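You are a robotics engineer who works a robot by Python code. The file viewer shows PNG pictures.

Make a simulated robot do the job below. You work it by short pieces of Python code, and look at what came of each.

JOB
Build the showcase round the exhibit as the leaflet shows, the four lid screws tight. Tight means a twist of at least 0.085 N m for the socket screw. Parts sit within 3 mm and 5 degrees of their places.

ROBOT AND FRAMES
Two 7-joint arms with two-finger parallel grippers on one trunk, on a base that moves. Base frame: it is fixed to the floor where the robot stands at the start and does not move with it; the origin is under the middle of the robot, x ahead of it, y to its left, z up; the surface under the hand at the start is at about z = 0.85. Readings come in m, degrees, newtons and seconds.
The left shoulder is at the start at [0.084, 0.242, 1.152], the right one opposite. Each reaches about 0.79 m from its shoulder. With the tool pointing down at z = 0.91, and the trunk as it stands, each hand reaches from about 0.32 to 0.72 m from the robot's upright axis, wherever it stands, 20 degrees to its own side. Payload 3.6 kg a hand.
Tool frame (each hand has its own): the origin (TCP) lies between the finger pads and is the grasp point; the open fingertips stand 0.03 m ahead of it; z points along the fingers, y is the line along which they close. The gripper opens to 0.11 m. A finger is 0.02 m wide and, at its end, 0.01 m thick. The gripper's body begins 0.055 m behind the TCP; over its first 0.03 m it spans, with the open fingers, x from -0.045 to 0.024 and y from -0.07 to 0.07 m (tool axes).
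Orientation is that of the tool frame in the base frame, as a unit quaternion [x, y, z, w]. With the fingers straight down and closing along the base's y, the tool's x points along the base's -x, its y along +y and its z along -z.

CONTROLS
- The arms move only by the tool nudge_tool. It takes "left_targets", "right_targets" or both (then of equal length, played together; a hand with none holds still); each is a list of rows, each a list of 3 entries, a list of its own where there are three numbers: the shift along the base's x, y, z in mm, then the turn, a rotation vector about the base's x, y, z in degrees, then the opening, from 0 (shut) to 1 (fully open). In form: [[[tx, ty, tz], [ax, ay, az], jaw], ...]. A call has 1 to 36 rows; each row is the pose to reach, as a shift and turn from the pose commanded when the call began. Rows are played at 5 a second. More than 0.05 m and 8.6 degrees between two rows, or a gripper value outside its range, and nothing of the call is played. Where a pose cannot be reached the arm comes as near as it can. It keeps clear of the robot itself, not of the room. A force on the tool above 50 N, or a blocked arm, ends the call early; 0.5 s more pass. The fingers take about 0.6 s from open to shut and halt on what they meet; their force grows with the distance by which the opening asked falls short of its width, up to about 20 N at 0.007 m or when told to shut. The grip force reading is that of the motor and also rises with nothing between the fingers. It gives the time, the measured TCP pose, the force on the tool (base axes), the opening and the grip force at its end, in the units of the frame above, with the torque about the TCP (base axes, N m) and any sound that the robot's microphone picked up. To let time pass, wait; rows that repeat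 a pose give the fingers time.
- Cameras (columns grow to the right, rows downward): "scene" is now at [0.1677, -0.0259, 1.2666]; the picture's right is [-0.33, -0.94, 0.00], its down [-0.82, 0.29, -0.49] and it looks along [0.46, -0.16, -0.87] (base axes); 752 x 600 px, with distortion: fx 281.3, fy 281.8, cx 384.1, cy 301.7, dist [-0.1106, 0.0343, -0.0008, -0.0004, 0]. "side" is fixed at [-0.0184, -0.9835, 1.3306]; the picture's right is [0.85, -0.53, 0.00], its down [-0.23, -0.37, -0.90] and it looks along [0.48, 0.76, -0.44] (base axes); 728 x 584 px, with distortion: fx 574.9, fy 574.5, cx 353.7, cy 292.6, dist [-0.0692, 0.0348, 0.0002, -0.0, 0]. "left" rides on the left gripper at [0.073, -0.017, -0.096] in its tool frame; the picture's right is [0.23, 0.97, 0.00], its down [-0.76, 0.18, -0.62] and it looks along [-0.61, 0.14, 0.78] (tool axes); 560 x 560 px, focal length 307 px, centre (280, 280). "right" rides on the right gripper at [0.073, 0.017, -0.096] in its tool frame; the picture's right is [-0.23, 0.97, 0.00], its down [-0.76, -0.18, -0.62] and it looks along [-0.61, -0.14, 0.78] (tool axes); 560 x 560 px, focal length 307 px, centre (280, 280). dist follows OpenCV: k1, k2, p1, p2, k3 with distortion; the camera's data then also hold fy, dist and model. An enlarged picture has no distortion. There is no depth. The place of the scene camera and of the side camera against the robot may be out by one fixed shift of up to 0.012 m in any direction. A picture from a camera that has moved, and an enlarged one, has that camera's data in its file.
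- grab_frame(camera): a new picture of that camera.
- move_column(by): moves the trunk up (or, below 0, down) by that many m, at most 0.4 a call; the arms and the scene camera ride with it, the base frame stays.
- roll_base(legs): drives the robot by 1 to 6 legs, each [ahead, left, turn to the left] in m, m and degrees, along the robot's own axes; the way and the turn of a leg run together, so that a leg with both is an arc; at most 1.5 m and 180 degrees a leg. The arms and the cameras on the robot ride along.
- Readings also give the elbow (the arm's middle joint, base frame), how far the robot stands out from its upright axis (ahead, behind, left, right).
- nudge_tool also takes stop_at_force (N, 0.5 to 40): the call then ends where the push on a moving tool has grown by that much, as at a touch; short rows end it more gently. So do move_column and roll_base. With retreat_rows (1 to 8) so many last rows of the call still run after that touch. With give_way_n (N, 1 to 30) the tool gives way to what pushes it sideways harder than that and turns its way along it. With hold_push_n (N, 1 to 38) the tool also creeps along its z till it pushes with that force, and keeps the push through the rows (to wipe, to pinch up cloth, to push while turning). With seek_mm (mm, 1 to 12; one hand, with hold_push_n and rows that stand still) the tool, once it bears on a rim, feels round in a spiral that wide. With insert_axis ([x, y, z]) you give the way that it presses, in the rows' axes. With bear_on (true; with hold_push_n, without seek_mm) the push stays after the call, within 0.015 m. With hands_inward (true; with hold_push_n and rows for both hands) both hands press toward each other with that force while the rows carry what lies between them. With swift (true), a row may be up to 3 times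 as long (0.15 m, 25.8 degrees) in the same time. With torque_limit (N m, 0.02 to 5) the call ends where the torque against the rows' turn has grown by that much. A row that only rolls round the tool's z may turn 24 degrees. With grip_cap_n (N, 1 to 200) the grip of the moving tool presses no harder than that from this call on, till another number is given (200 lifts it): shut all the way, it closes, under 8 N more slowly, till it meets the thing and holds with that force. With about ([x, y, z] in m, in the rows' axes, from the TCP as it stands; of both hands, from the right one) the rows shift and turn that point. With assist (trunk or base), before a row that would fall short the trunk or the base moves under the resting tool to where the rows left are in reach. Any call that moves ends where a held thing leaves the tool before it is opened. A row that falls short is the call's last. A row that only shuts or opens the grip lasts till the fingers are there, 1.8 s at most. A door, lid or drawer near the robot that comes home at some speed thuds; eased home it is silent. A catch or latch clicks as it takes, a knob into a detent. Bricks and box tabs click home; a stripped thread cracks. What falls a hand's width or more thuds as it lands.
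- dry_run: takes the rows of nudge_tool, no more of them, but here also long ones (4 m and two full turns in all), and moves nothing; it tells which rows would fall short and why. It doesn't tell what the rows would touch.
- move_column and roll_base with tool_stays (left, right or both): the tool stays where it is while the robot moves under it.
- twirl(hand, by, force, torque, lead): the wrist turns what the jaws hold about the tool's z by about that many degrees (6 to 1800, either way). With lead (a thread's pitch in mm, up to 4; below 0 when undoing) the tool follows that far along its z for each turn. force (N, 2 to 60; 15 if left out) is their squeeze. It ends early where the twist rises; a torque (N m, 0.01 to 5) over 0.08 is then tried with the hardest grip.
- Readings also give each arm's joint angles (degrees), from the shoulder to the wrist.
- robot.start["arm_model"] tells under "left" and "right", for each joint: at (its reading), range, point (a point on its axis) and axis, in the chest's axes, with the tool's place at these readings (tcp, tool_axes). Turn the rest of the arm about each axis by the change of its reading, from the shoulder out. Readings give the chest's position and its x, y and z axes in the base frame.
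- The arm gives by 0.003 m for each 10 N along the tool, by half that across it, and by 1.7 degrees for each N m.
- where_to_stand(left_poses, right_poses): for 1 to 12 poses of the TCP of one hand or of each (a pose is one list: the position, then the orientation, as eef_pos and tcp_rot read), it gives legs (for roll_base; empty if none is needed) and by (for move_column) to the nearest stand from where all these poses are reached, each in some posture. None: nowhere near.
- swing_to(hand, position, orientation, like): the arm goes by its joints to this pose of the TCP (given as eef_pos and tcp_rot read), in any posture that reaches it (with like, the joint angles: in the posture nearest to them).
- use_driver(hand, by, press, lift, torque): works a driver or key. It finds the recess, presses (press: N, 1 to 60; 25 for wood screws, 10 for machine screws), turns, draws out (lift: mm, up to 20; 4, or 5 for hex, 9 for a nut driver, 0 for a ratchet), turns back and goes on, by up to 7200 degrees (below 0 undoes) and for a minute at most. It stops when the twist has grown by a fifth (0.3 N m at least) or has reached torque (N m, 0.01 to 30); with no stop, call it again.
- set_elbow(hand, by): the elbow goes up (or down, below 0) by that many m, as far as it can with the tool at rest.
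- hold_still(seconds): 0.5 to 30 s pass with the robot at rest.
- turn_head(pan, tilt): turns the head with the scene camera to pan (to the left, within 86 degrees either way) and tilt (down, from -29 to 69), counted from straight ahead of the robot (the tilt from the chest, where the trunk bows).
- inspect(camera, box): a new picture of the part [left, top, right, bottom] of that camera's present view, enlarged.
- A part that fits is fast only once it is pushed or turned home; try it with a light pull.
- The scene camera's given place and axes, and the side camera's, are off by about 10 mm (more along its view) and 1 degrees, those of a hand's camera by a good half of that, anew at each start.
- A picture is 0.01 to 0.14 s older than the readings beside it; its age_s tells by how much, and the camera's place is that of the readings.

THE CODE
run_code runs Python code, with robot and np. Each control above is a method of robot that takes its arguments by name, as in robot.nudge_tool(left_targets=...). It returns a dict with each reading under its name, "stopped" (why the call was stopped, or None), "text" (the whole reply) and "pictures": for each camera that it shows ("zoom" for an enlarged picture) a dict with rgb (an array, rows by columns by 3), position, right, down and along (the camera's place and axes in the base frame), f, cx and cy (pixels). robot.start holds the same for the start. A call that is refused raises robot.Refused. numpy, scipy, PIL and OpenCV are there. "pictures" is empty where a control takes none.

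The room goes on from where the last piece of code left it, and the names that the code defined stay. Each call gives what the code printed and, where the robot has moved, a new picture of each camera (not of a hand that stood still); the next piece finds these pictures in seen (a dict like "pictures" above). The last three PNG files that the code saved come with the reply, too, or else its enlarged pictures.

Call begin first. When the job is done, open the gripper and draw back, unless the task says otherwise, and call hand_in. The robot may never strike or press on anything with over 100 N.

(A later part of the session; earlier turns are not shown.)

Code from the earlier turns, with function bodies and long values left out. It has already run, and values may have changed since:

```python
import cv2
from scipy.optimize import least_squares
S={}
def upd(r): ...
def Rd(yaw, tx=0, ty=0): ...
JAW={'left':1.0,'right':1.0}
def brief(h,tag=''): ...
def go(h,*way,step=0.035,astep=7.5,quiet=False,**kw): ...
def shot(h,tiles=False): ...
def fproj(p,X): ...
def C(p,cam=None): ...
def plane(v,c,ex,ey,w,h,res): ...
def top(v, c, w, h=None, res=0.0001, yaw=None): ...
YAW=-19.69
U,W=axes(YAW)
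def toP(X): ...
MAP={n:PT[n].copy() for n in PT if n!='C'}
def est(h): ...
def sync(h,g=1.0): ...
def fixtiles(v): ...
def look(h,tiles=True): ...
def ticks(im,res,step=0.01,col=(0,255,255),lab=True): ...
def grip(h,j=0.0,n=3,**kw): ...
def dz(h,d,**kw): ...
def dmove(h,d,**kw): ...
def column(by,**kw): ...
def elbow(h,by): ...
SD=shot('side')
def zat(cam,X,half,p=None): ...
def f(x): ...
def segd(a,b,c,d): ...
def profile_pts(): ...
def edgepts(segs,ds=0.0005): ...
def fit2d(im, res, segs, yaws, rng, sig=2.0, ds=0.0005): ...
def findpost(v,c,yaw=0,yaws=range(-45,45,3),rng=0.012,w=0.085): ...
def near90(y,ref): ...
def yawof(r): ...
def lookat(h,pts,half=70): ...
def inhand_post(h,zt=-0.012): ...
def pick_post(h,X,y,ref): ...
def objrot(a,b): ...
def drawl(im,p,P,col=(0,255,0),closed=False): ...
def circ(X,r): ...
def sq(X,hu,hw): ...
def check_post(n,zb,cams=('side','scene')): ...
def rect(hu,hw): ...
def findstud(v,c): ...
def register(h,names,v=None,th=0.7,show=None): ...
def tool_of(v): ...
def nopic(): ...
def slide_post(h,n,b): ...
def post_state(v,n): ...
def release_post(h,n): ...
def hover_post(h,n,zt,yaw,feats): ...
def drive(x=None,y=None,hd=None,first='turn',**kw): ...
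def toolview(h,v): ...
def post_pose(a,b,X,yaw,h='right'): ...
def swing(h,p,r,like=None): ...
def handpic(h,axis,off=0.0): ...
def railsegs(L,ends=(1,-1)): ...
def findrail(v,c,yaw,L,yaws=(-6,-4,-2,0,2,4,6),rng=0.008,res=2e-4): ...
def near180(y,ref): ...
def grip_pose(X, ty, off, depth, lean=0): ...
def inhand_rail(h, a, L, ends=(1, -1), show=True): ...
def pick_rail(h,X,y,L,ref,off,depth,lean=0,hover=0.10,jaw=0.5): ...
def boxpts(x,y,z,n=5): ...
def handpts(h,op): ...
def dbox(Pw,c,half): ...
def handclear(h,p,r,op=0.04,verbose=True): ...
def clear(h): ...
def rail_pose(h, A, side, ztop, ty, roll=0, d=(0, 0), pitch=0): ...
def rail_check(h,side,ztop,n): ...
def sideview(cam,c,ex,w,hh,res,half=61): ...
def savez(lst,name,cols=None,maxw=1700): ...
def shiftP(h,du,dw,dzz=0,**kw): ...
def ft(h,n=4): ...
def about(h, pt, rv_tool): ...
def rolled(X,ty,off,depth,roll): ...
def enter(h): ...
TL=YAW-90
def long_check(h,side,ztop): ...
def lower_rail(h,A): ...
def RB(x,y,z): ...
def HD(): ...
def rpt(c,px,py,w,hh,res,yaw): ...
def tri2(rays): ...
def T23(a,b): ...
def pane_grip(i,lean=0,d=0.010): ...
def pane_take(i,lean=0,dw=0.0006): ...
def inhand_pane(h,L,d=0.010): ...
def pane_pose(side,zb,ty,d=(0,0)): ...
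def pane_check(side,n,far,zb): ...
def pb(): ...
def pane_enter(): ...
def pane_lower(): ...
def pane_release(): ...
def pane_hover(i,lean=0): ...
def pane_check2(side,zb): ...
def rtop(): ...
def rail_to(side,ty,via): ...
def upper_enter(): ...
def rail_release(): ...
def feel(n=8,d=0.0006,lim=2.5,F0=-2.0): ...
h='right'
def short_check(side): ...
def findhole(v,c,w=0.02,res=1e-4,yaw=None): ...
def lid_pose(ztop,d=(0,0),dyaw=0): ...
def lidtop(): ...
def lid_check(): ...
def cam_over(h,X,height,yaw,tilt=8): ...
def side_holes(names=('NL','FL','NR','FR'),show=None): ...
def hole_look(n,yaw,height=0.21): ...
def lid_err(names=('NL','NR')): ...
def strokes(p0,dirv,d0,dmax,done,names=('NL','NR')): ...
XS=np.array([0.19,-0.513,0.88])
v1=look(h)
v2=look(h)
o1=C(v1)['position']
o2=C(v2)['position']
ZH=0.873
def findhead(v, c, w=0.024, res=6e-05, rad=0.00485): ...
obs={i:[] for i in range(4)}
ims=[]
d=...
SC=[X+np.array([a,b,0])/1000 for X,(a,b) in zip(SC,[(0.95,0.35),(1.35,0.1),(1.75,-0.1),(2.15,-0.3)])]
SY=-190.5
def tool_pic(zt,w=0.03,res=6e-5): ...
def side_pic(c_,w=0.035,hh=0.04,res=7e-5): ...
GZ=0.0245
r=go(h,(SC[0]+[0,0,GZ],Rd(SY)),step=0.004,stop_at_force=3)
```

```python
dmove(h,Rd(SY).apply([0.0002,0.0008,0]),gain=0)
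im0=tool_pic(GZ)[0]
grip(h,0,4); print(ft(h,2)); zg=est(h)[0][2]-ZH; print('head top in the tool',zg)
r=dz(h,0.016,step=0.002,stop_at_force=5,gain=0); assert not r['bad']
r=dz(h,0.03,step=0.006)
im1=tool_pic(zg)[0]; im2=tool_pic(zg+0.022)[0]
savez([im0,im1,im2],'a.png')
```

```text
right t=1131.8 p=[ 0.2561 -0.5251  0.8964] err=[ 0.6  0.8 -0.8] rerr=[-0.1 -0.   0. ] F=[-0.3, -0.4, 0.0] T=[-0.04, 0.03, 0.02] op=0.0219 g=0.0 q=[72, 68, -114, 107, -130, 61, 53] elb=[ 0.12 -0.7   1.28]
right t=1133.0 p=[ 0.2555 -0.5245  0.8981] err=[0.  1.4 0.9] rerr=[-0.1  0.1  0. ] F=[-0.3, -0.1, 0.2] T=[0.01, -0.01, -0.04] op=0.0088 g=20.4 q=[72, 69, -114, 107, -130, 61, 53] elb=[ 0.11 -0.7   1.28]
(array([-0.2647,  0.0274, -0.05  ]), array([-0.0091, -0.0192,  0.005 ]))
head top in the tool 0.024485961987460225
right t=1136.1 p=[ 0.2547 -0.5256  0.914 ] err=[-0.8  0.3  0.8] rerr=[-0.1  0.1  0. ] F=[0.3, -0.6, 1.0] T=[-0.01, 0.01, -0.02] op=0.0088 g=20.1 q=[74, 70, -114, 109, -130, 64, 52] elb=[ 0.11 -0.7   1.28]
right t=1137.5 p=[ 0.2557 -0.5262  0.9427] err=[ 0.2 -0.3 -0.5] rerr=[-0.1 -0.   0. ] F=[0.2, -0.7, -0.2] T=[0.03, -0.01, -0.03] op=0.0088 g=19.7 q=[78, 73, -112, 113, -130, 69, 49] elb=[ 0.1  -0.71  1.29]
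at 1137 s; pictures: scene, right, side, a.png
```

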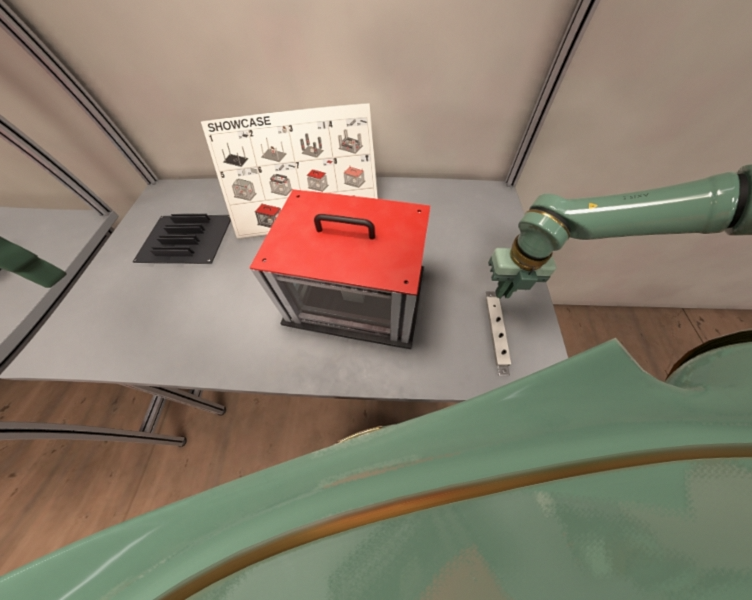

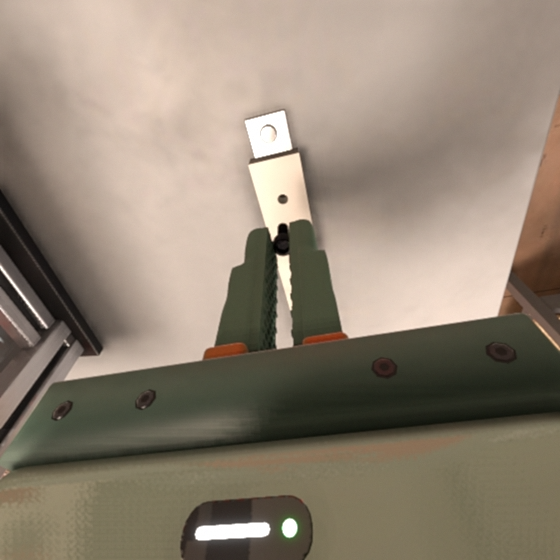

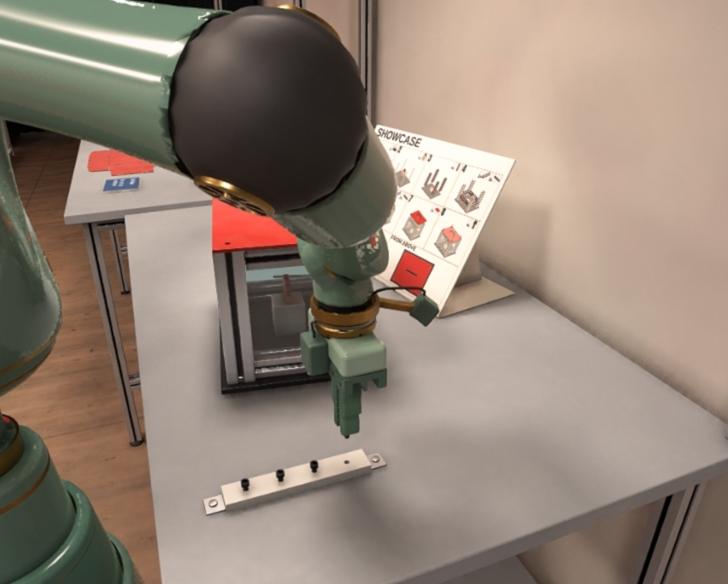

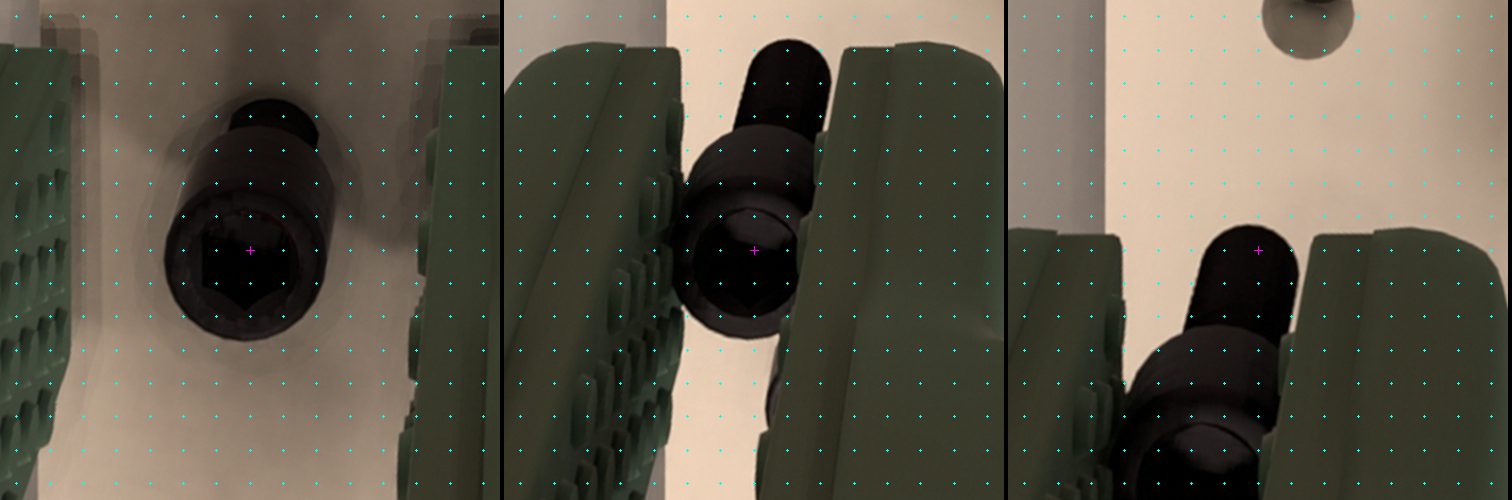

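```python
ZL=1.066
ST=np.array([-0.0006,-0.0003,0.046])   # screw tip in the tool
def hole(n): X=MAP[n].copy(); X[2]=ZL; return X
def tip_pose(n,dzz,yaw=TL): return hole(n)+[0,0,dzz]-Rd(yaw).apply(ST),Rd(yaw)
def tip_check(n):
    p,r=est(h); zt=p[2]-ZL
    return [tool_pic(zt,0.024,5e-5)[0],sideview('side',hole(n)+[0,0,0.008],U,0.03,0.036,6e-5,61),zat('scene',hole(n),62)['rgb'][150:450,226:526]]
r=go(h,(np.array([0.28,-0.50,1.15]),Rd(-150)),tip_pose('FR',0.04),step=0.025); assert not r['bad']
r=go(h,tip_pose('FR',0.015),step=0.008,quiet=True); dz(h,0,quiet=True)
r=go(h,tip_pose('FR',0.003),step=0.002,stop_at_force=2.5,gain=0)
savez(tip_check('FR'),'a.png')
```

```text
right t=1141.3 p=[ 0.3814 -0.3438  1.1528] err=[0.1 1.4 0.8] rerr=[0.  0.  0.1] F=[-0.4, -0.1, 0.5] T=[0.02, -0.01, 0.0] op=0.0088 g=19.7 q=[103, 42, -103, 94, -114, 100, -39] elb=[ 0.22 -0.58  1.37]
right t=1144.5 p=[ 0.3815 -0.3464  1.1145] err=[ 0.2 -1.2 -0.5] rerr=[ 0.2 -0.   0.1] F=[-0.1, -0.3, 0.4] T=[0.0, 0.01, 0.01] op=0.0088 g=20.1 q=[98, 42, -104, 94, -115, 95, -37] elb=[ 0.22 -0.58  1.36]
at 1145 s; pictures: scene, right, side, a.png
```

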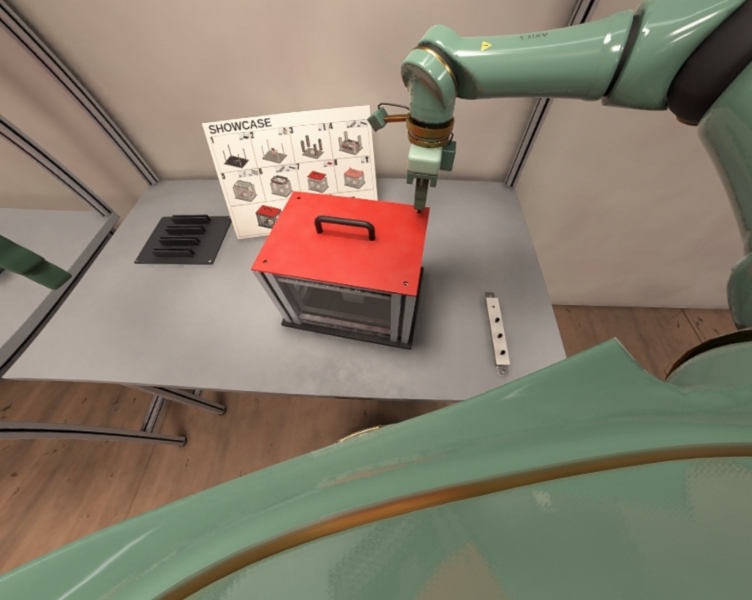

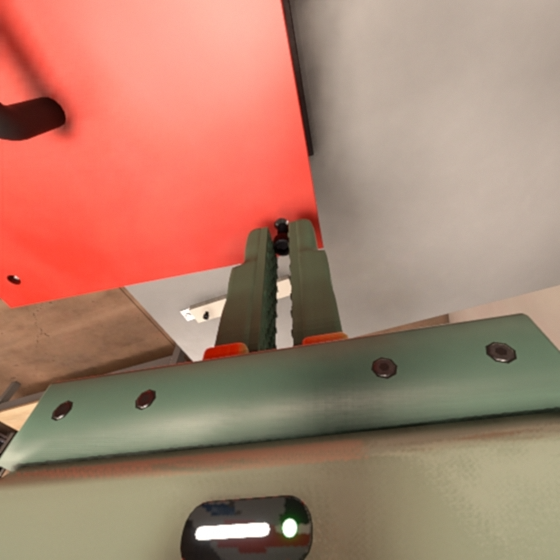

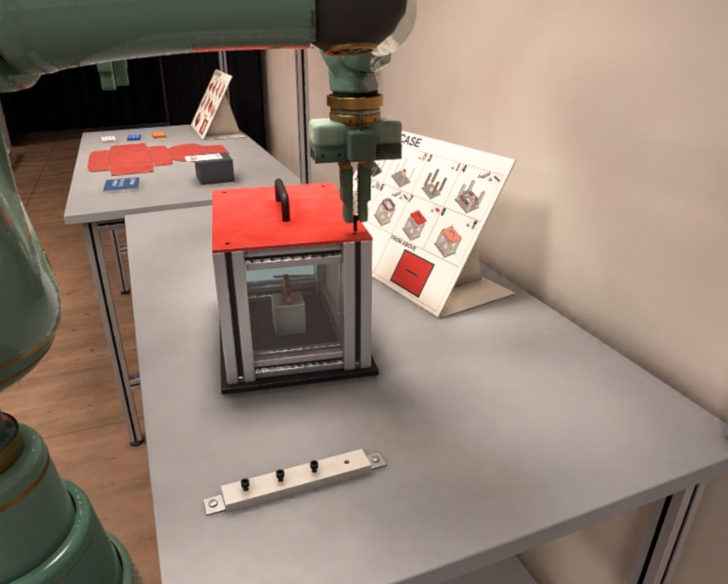

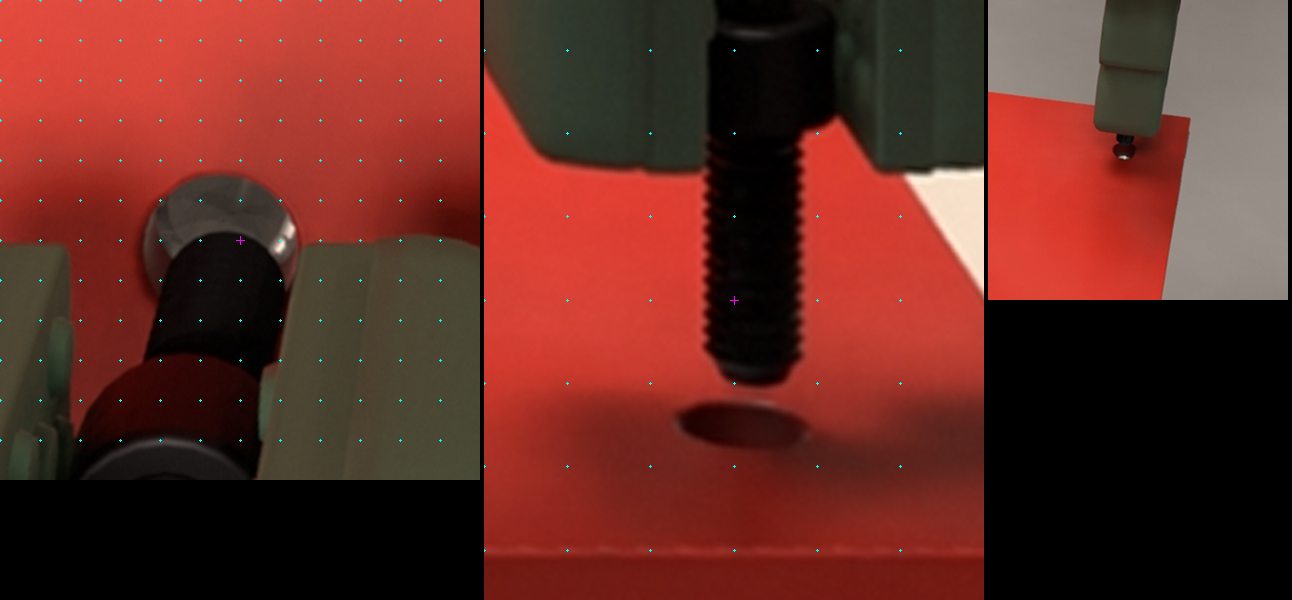

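```python
shiftP(h,-0.7,0,0,quiet=True); im0=tip_check('FR')
def tipz(): p,r=est(h); return round((p[2]-ST[2]-ZL)*1000,1)
r=dz(h,-0.014,step=0.0007,stop_at_force=2.5,gain=0); print('tip under the lid top',tipz(),ft(h,2))
savez(im0[:2]+tip_check('FR')[:2],'a.png',4)
```

```text
right t=1149.3 p=[ 0.3799 -0.3454  1.1016] err=[-0.7 -0.4  0.6] rerr=[-0.  -0.   0.1] F=[-0.7, -0.8, 1.2] T=[-0.02, 0.01, 0.01] op=0.0089 g=19.9 q=[97, 41, -104, 94, -116, 94, -36] elb=[ 0.22 -0.58  1.35]
tip under the lid top -10.6 (array([-0.2773, -1.4215, -0.105 ]), array([-0.0299, -0.0054,  0.015 ]))
at 1150 s; pictures: scene, right, side, a.png
```

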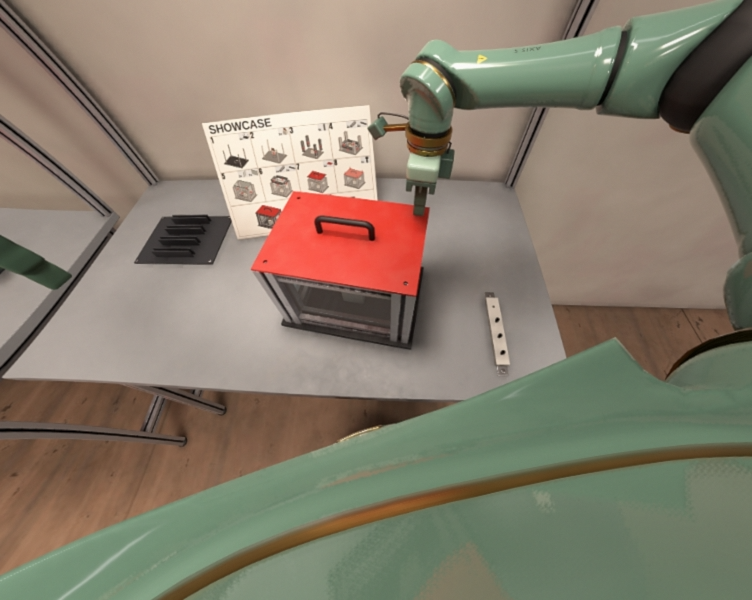

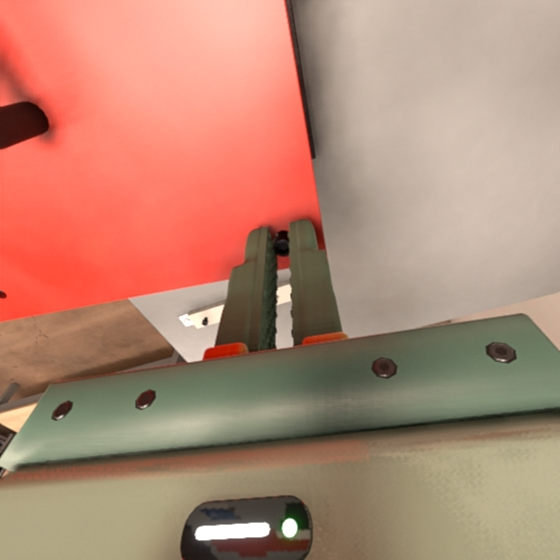

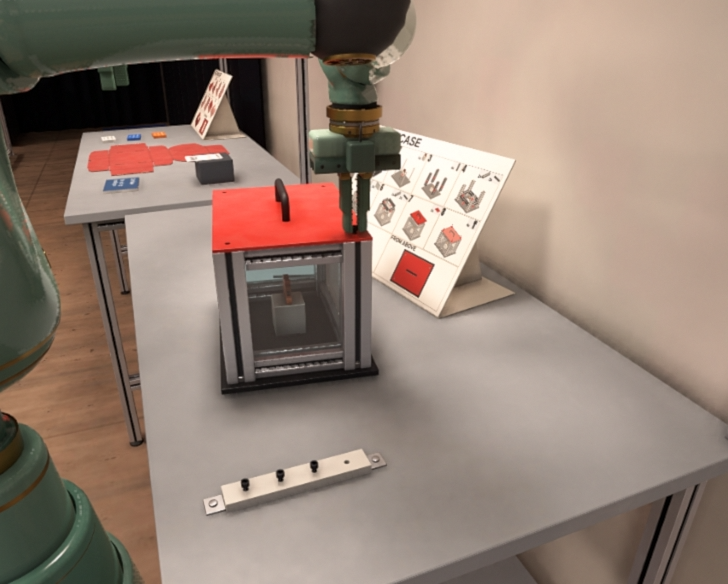

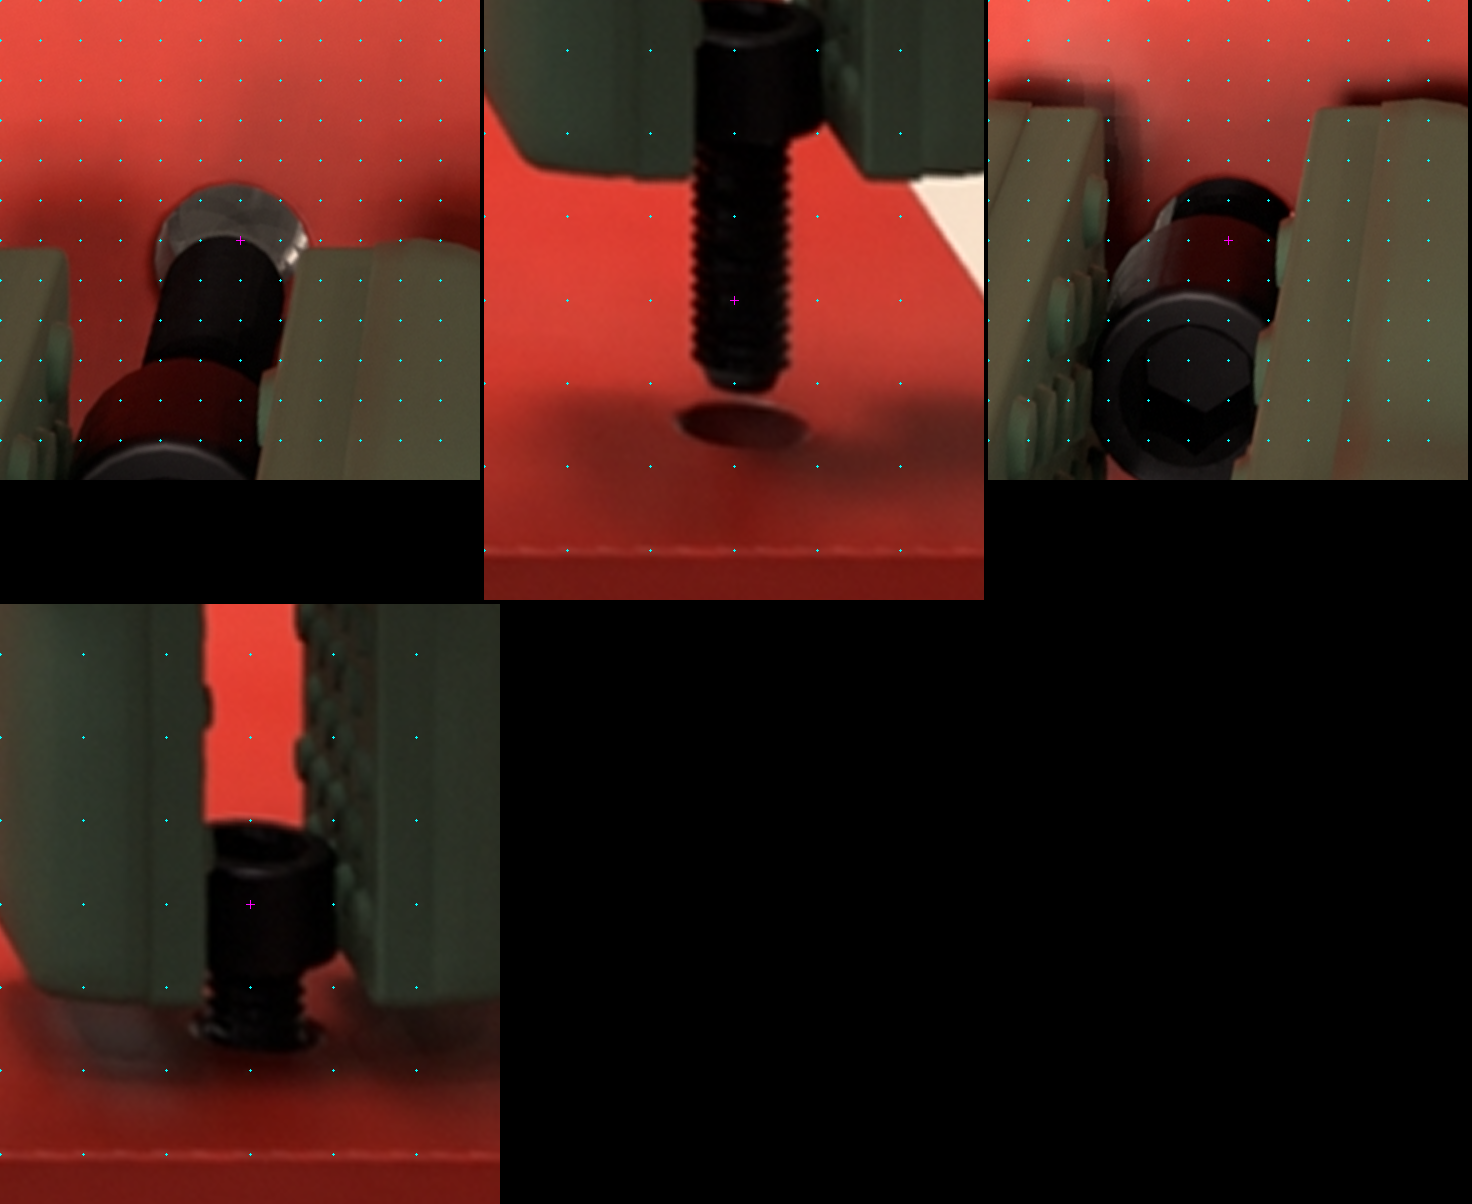

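```python
shiftP(h,0,-0.4,0,quiet=True); print(ft(h,2))
for i in range(7):
    dz(h,-0.0005,gain=0,quiet=True); F,T=ft(h,2); print(tipz(),F.round(1),T.round(3))
    if F[2]>1.5: break
savez(tip_check('FR')[:2],'a.png',4)
```

```text
(array([ 1.4155, -0.3644,  1.47  ]), array([ 0.0007, -0.0316,  0.005 ]))
-10.3 [ 2.2 -0.5  3.6] [-0.004 -0.049  0.01 ]
at 1153 s; pictures: scene, side, a.png
```

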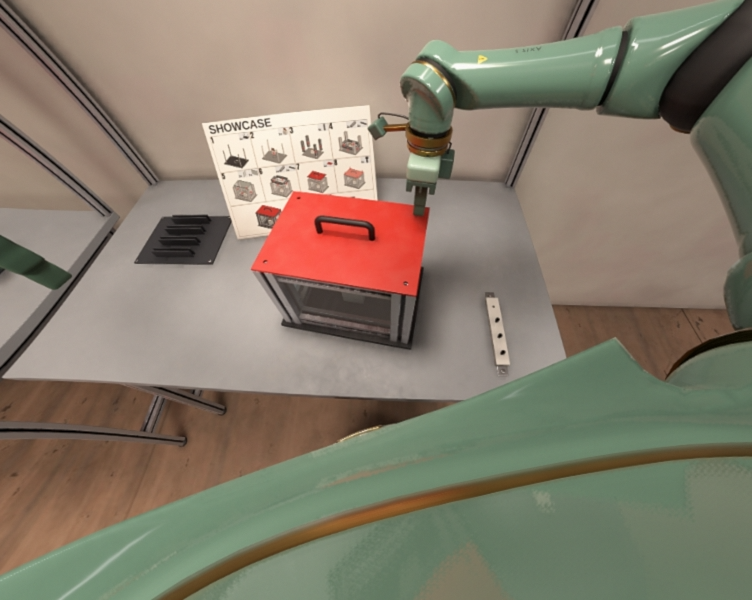

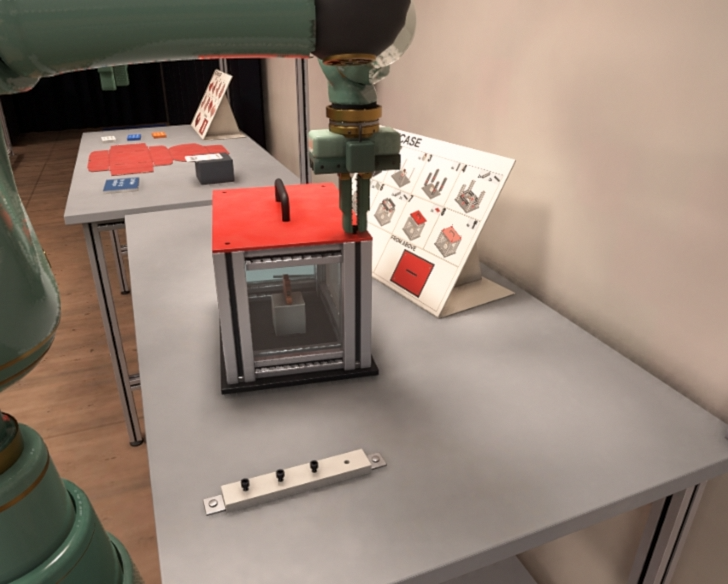

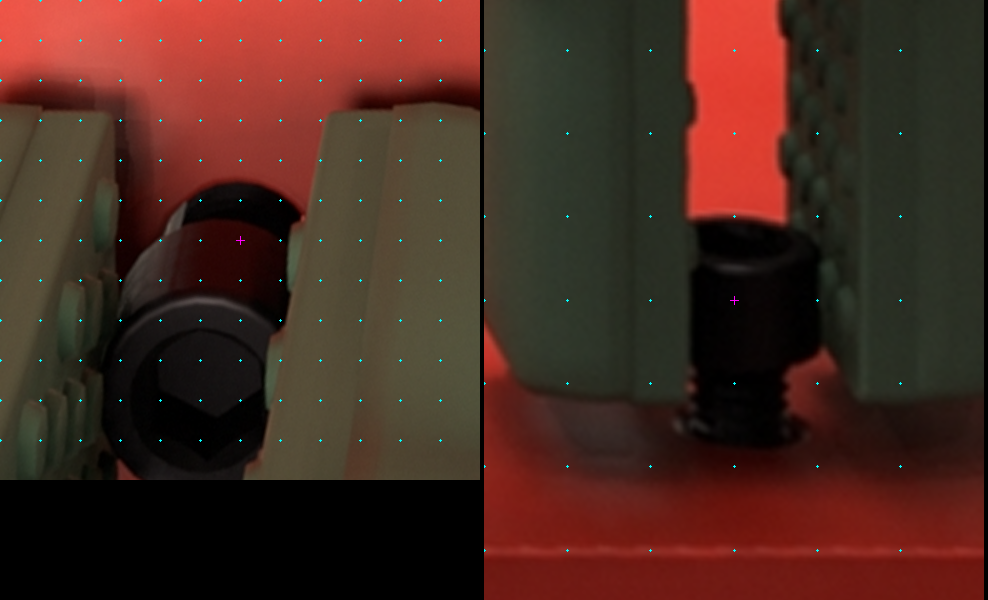

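```python
shiftP(h,0.4,0,0,quiet=True); print(ft(h,2))
def twirl(by,**kw):
    r=upd(robot.twirl(hand=h,by=by,**kw)); print(r['text'][:900]); sync(h); JAW[h]=S[h+'_opening']/0.11; return r
def head_pic(n):
    return [tool_pic(est(h)[0][2]-ZL-0.008,0.024,5e-5)[0],sideview('side',hole(n)+[0,0,0.008],U,0.03,0.03,6e-5,61)]
r=twirl(720,force=15,lead=1.0)
brief(h); print(tipz(),toP(est(h)[0]))
savez(head_pic('FR'),'a.png',4)
```

```text
(array([ 0.2133, -1.1451,  3.86  ]), array([-0.0266, -0.0148,  0.02  ]))
clock: 1189.6
left_eef_pos: [0.1921, 0.1292, 1.26]
left_tcp_rot: [0.243, 0.97, 0.003, -0.001]
left_wrist_force: [0.7, -0.6, -0.2]
left_mean force: [0.03, 0.01, -0.13]
left_torque: [0.02, 0.01, -0.01]
left_opening: 0.0658
left_grasp_force: 0.1
left_joint angles: [114.3, 60.5, -94.6, 116.3, 147.6, -121.7, 59.9]
left_elbow: [-0.0268, 0.3145, 1.4033]
right_eef_pos: [0.3816, -0.3453, 1.1005]
right_tcp_rot: [-0.573, 0.819, -0.001, -0.004]
right_wrist_force: [-0.5, 0.7, -0.2]
right_mean force: [0.16, -0.09, -0.68]
right_torque: [-0.01, 0.03, 0.0]
right_opening: 0.0158
right_grasp_force: 0.1
right_joint angles: [79.5, 41.5, -79.9, 93.6, -136.6, 112.9, 134.3]
right_elbow: [0.2158, -0.5815, 1.2859]
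trunk travel left (down, up): [-0.452, 0.311]
robot x, y, heading: [-0.1347, -0.2149, 10.1]
stands out: [0.547, 0.302, 0.566, 0.498]
chest position: [-0.1212, -0.2103, 1.3378]
chest axes: [[0.9829, 0.17
right t=1189.6 p=[ 0.3816 -0.3453  1.1005] err=[ 0.2  0.1 -0.3] rerr=[ 0.1  0.  -0. ] F=[-0.5, 0.7, -0.2] T=[-0.01, 0.03, 0.0] op=0.0158 g=0.1 q=[80, 42, -80, 94, -137, 113, 134] elb=[ 0.22 -0.58  1.29]
-11.2 [ 0.0854 -0.1245  1.1008]
at 1190 s; pictures: scene, right, side, a.png
```

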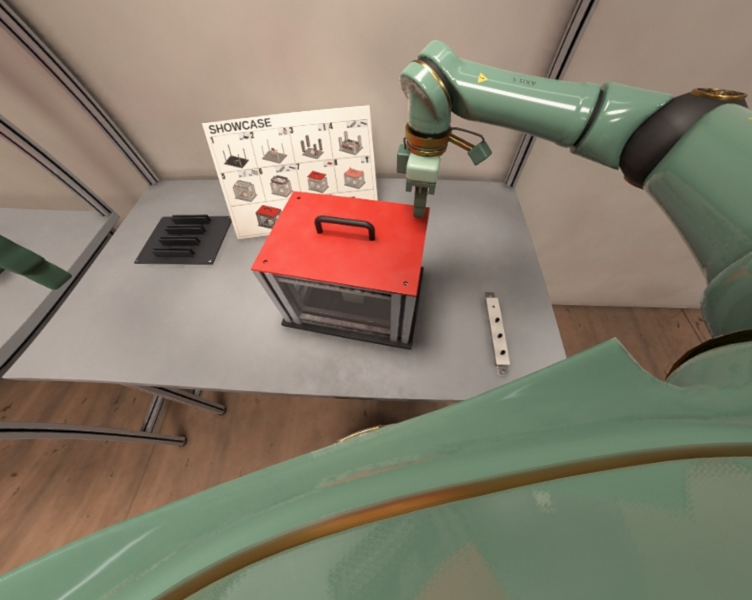

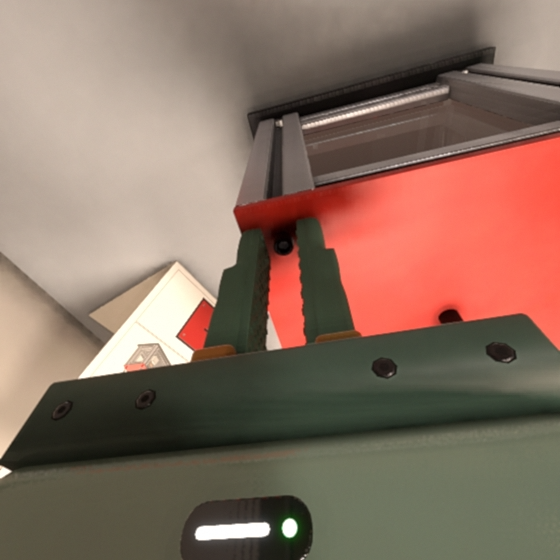

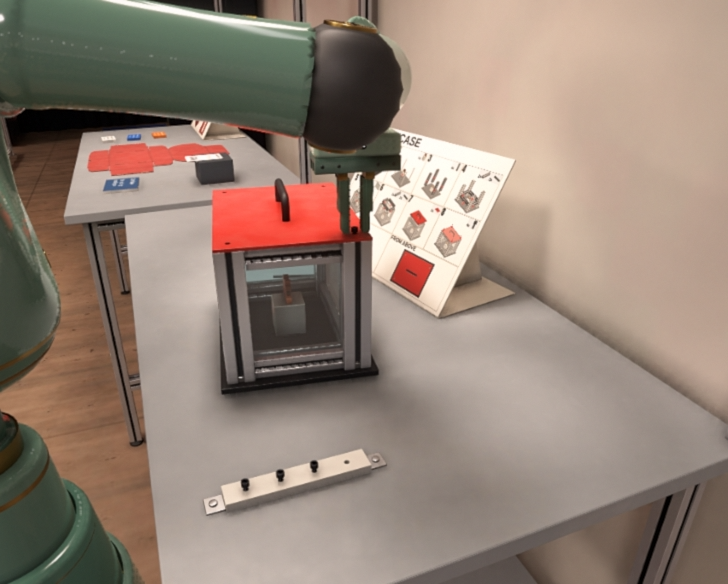

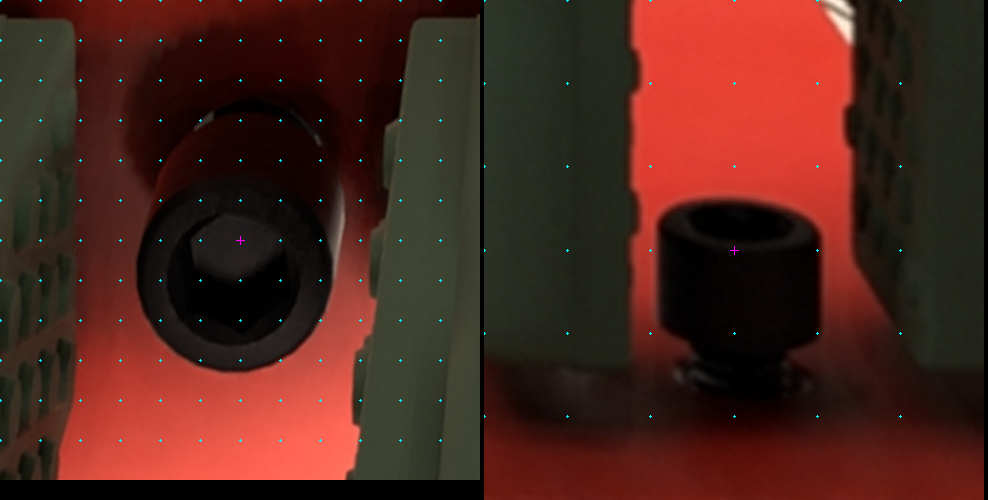

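```python
print(r['text'][900:])
def twirl(by,**kw):
    r=upd(robot.twirl(hand=h,by=by,**kw)); t=r['text']; print('TWIRL:',t[t.find('head pan'):][:900],'| stopped:',r['stopped']); sync(h); JAW[h]=S[h+'_opening']/0.11; return r
r=twirl(1500,force=15,lead=1.0,torque=0.14)
brief(h); print(tipz(),toP(est(h)[0]))
savez(head_pic('FR'),'a.png',4)
```

```text
82, -0.0462], [-0.1784, 0.984, -0.0001], [0.0455, 0.0083, 0.9989]]
head pan, tilt: [-18.0, 60.1]
fingers rolled: 720.0
strokes: 5
TWIRL: head pan, tilt: [-18.0, 60.1]
fingers rolled: 1110.0
strokes: 7 | stopped: None
right t=1250.1 p=[ 0.3797 -0.3446  1.0974] err=[-0.3  0.5  0.2] rerr=[ 0.  -0.1  0. ] F=[0.1, -0.7, 0.2] T=[0.03, -0.03, -0.01] op=0.0163 g=0.1 q=[75, 41, -74, 94, -143, 118, 163] elb=[ 0.21 -0.58  1.27]
-14.8 [ 0.084  -0.1247  1.0972]
at 1250 s; pictures: scene, right, side, a.png
```

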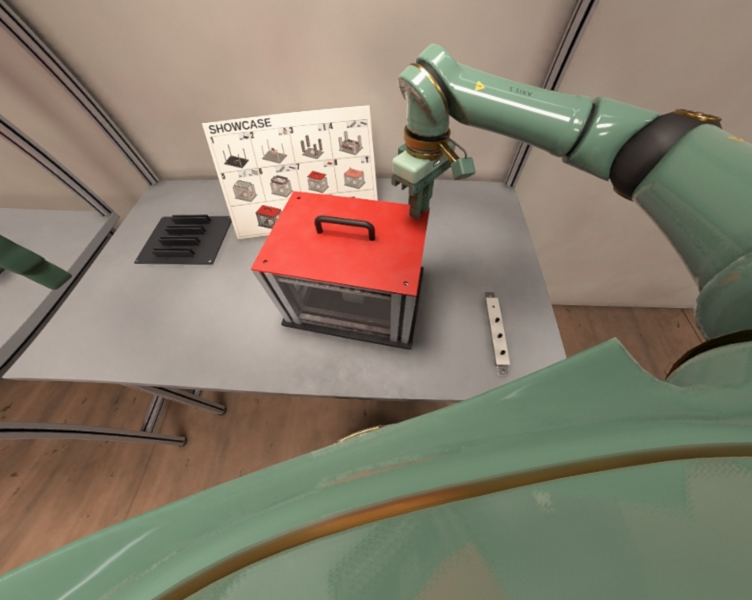

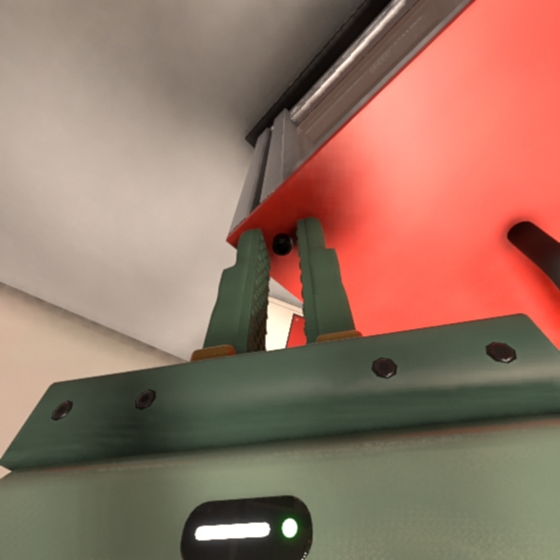

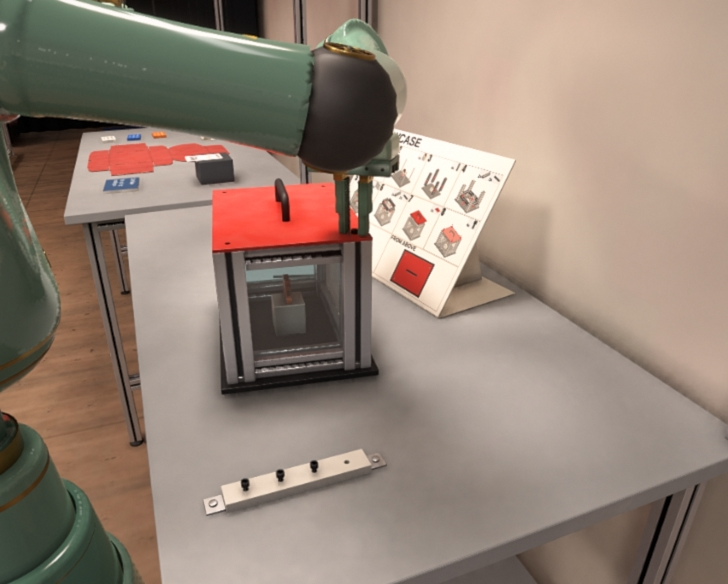

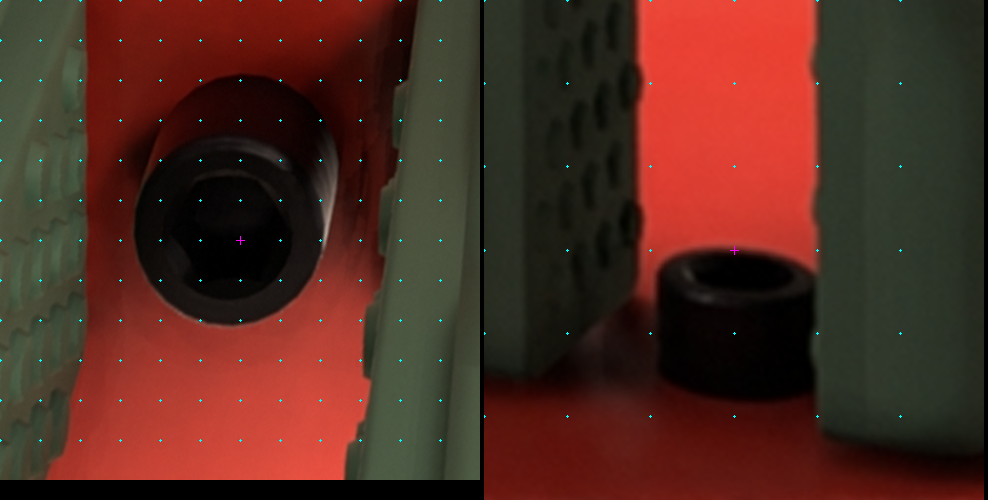

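```python
print(r['text'][:300]); print({k:r[k] for k in r if k not in S or k in('stopped',)} if False else [k for k in r.keys()])
print([l for l in r['text'].split('\n') if not l.startswith(('left','right'))])
```

```text
clock: 1250.1
left_eef_pos: [0.1921, 0.1292, 1.26]
left_tcp_rot: [0.243, 0.97, 0.003, -0.001]
left_wrist_force: [0.8, -0.2, 0.3]
left_mean force: [0.15, -0.06, 0.13]
left_torque: [0.01, 0.01, -0.01]
left_opening: 0.0658
left_grasp_force: 0.1
left_joint angles: [114.3, 60.5, -94.6, 116.3, 147.7, -121
['stopped', 'text', 'clock', 'left_eef_pos', 'left_tcp_rot', 'left_wrist_force', 'left_mean force', 'left_torque', 'left_opening', 'left_grasp_force', 'left_joint angles', 'left_elbow', 'right_eef_pos', 'right_tcp_rot', 'right_wrist_force', 'right_mean force', 'right_torque', 'right_opening', 'right_grasp_force', 'right_joint angles', 'right_elbow', 'trunk travel left (down, up)', 'robot x, y, heading', 'stands out', 'chest position', 'chest axes', 'head pan, tilt', 'fingers rolled', 'strokes', 'pictures']
['clock: 1250.1', 'trunk travel left (down, up): [-0.452, 0.311]', 'robot x, y, heading: [-0.1347, -0.2149, 10.1]', 'stands out: [0.54, 0.302, 0.566, 0.496]', 'chest position: [-0.1212, -0.2103, 1.3378]', 'chest axes: [[0.9829, 0.1782, -0.0462], [-0.1784, 0.984, 0.0], [0.0455, 0.0083, 0.9989]]', 'head pan, tilt: [-18.0, 60.1]', 'fingers rolled: 1110.0', 'strokes: 7']
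at 1250 s; pictures: none, as the robot has not moved
```

```python
def twirl(by,**kw):
    r=upd(robot.twirl(hand=h,by=by,**kw)); print('TWIRL:',[l for l in r['text'].split('\n') if not l.startswith(('left','right_','trunk','robot x','stands','chest','head pan'))],'| stopped:',r['stopped']); sync(h); JAW[h]=S[h+'_opening']/0.11; return r
p=hole('FR')+[0,0,0.0318]
go(h,(p,Rd(-230)),(p,Rd(-150)),astep=8)
r=twirl(360,force=15,lead=1.0,torque=0.14)
brief(h); print(toP(est(h)[0]))
savez(head_pic('FR'),'a.png',4)
```

```text
right t=1255.3 p=[ 0.3821 -0.3459  1.0974] err=[ 1.3 -0.2 -0.4] rerr=[-0.1  0.1  0. ] F=[0.2, -0.4, 0.8] T=[0.0, -0.03, 0.01] op=0.0163 g=0.1 q=[92, 42, -98, 94, -121, 98, 2] elb=[ 0.23 -0.58  1.33]
TWIRL: ['clock: 1281.0', 'fingers rolled: 360.0', 'strokes: 4'] | stopped: None
right t=1281.0 p=[ 0.3816 -0.3445  1.1001] err=[0.2 0.4 0.3] rerr=[0. 0. 0.] F=[0.0, 0.0, -0.2] T=[0.02, -0.01, -0.02] op=0.0166 g=0.0 q=[92, 42, -98, 95, -121, 98, 3] elb=[ 0.22 -0.59  1.33]
[ 0.0853 -0.1241  1.0998]
at 1281 s; pictures: scene, right, side, a.png
```

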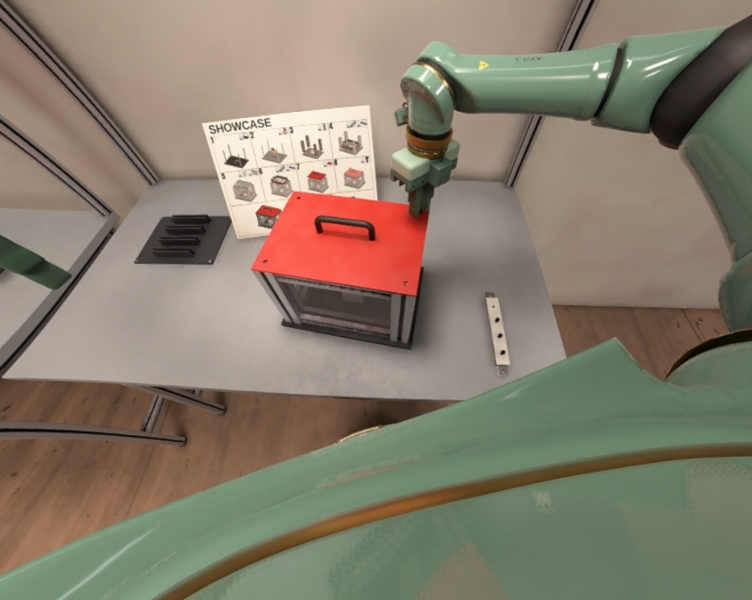

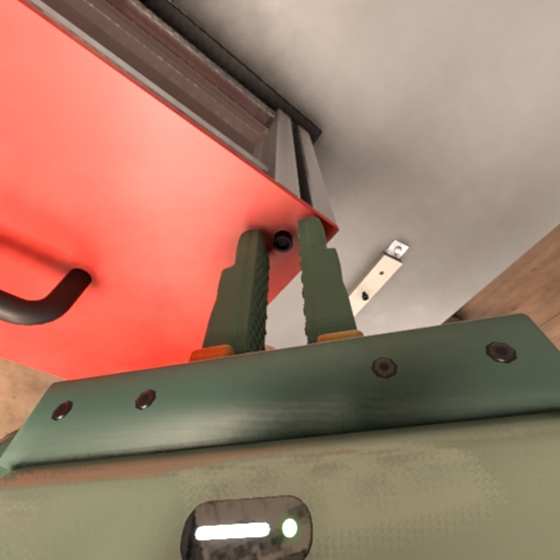

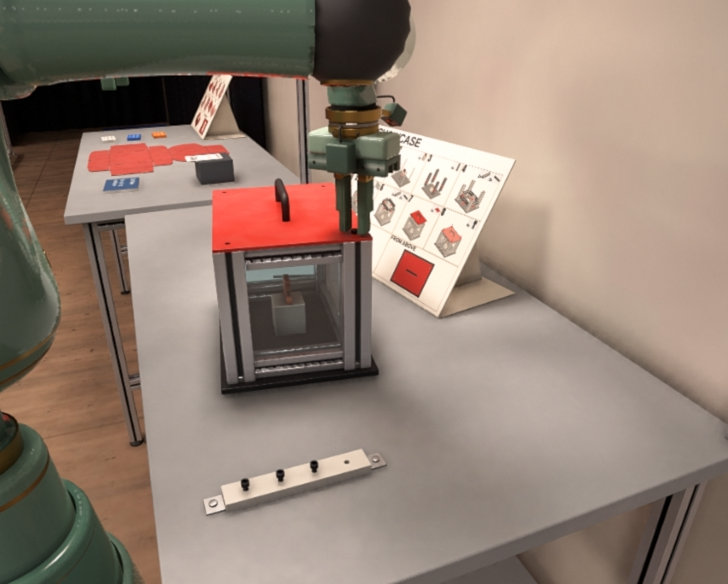

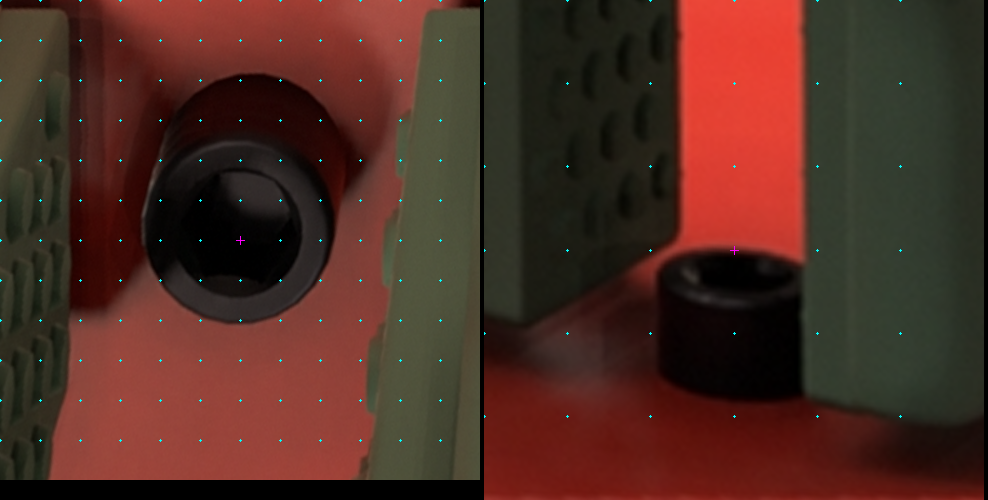

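```python
p=hole('FR')+[0,0,0.0315]
go(h,(p,Rd(-150)),quiet=True); dz(h,0); print(toP(est(h)[0]))
def tz(n=8):
    T=[];F=[]
    for i in range(n):
        r=upd(robot.hold_still(seconds=0.5)); T.append(r[h+'_torque'][2]); F.append(r[h+'_mean force'])
    return round(float(np.mean(T)),3),round(float(np.std(T)/np.sqrt(n)),3),np.mean(F,0).round(1)
print('open',tz()); grip(h,0,4); print('shut',tz())
for k in range(6):
    go(h,(None,Rd(-150-3*(k+1))),astep=1.5,gain=0,quiet=True); print(k,tz())
```

```text
right t=1281.8 p=[ 0.3791 -0.3464  1.0985] err=[-1.5 -0.3  1. ] rerr=[ 0.1 -0.   0.3] F=[-0.4, -0.4, -0.4] T=[0.0, 0.02, -0.01] op=0.0166 g=0.0 q=[92, 42, -98, 94, -121, 98, 2] elb=[ 0.22 -0.59  1.33]
[ 0.0845 -0.1265  1.0975]
open (0.007, 0.004, array([ 0.1, -0. , -0.1]))
right t=1287.0 p=[ 0.3799 -0.3457  1.0979] err=[-0.4  0.7  0.4] rerr=[ 0.1 -0.   0.2] F=[0.1, 0.0, 0.8] T=[0.0, -0.02, 0.01] op=0.0089 g=20.5 q=[92, 42, -98, 94, -121, 98, 3] elb=[ 0.22 -0.59  1.33]
shut (0.019, 0.011, array([ 0.8, -0. ,  1.1]))
0 (0.012, 0.004, array([-1.1,  2.5,  0.5]))
1 (0.006, 0.006, array([-1. ,  2.5,  0.8]))
2 (0.006, 0.01, array([-0.8,  2.6,  1.1]))
3 (0.007, 0.006, array([-0.8,  3.3, -0. ]))
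4 (-0.02, 0.008, array([-1.1,  2.9, -0. ]))
5 (-0.01, 0.006, array([-1.3,  3. ,  0. ]))
at 1320 s; pictures: scene, right, side
```

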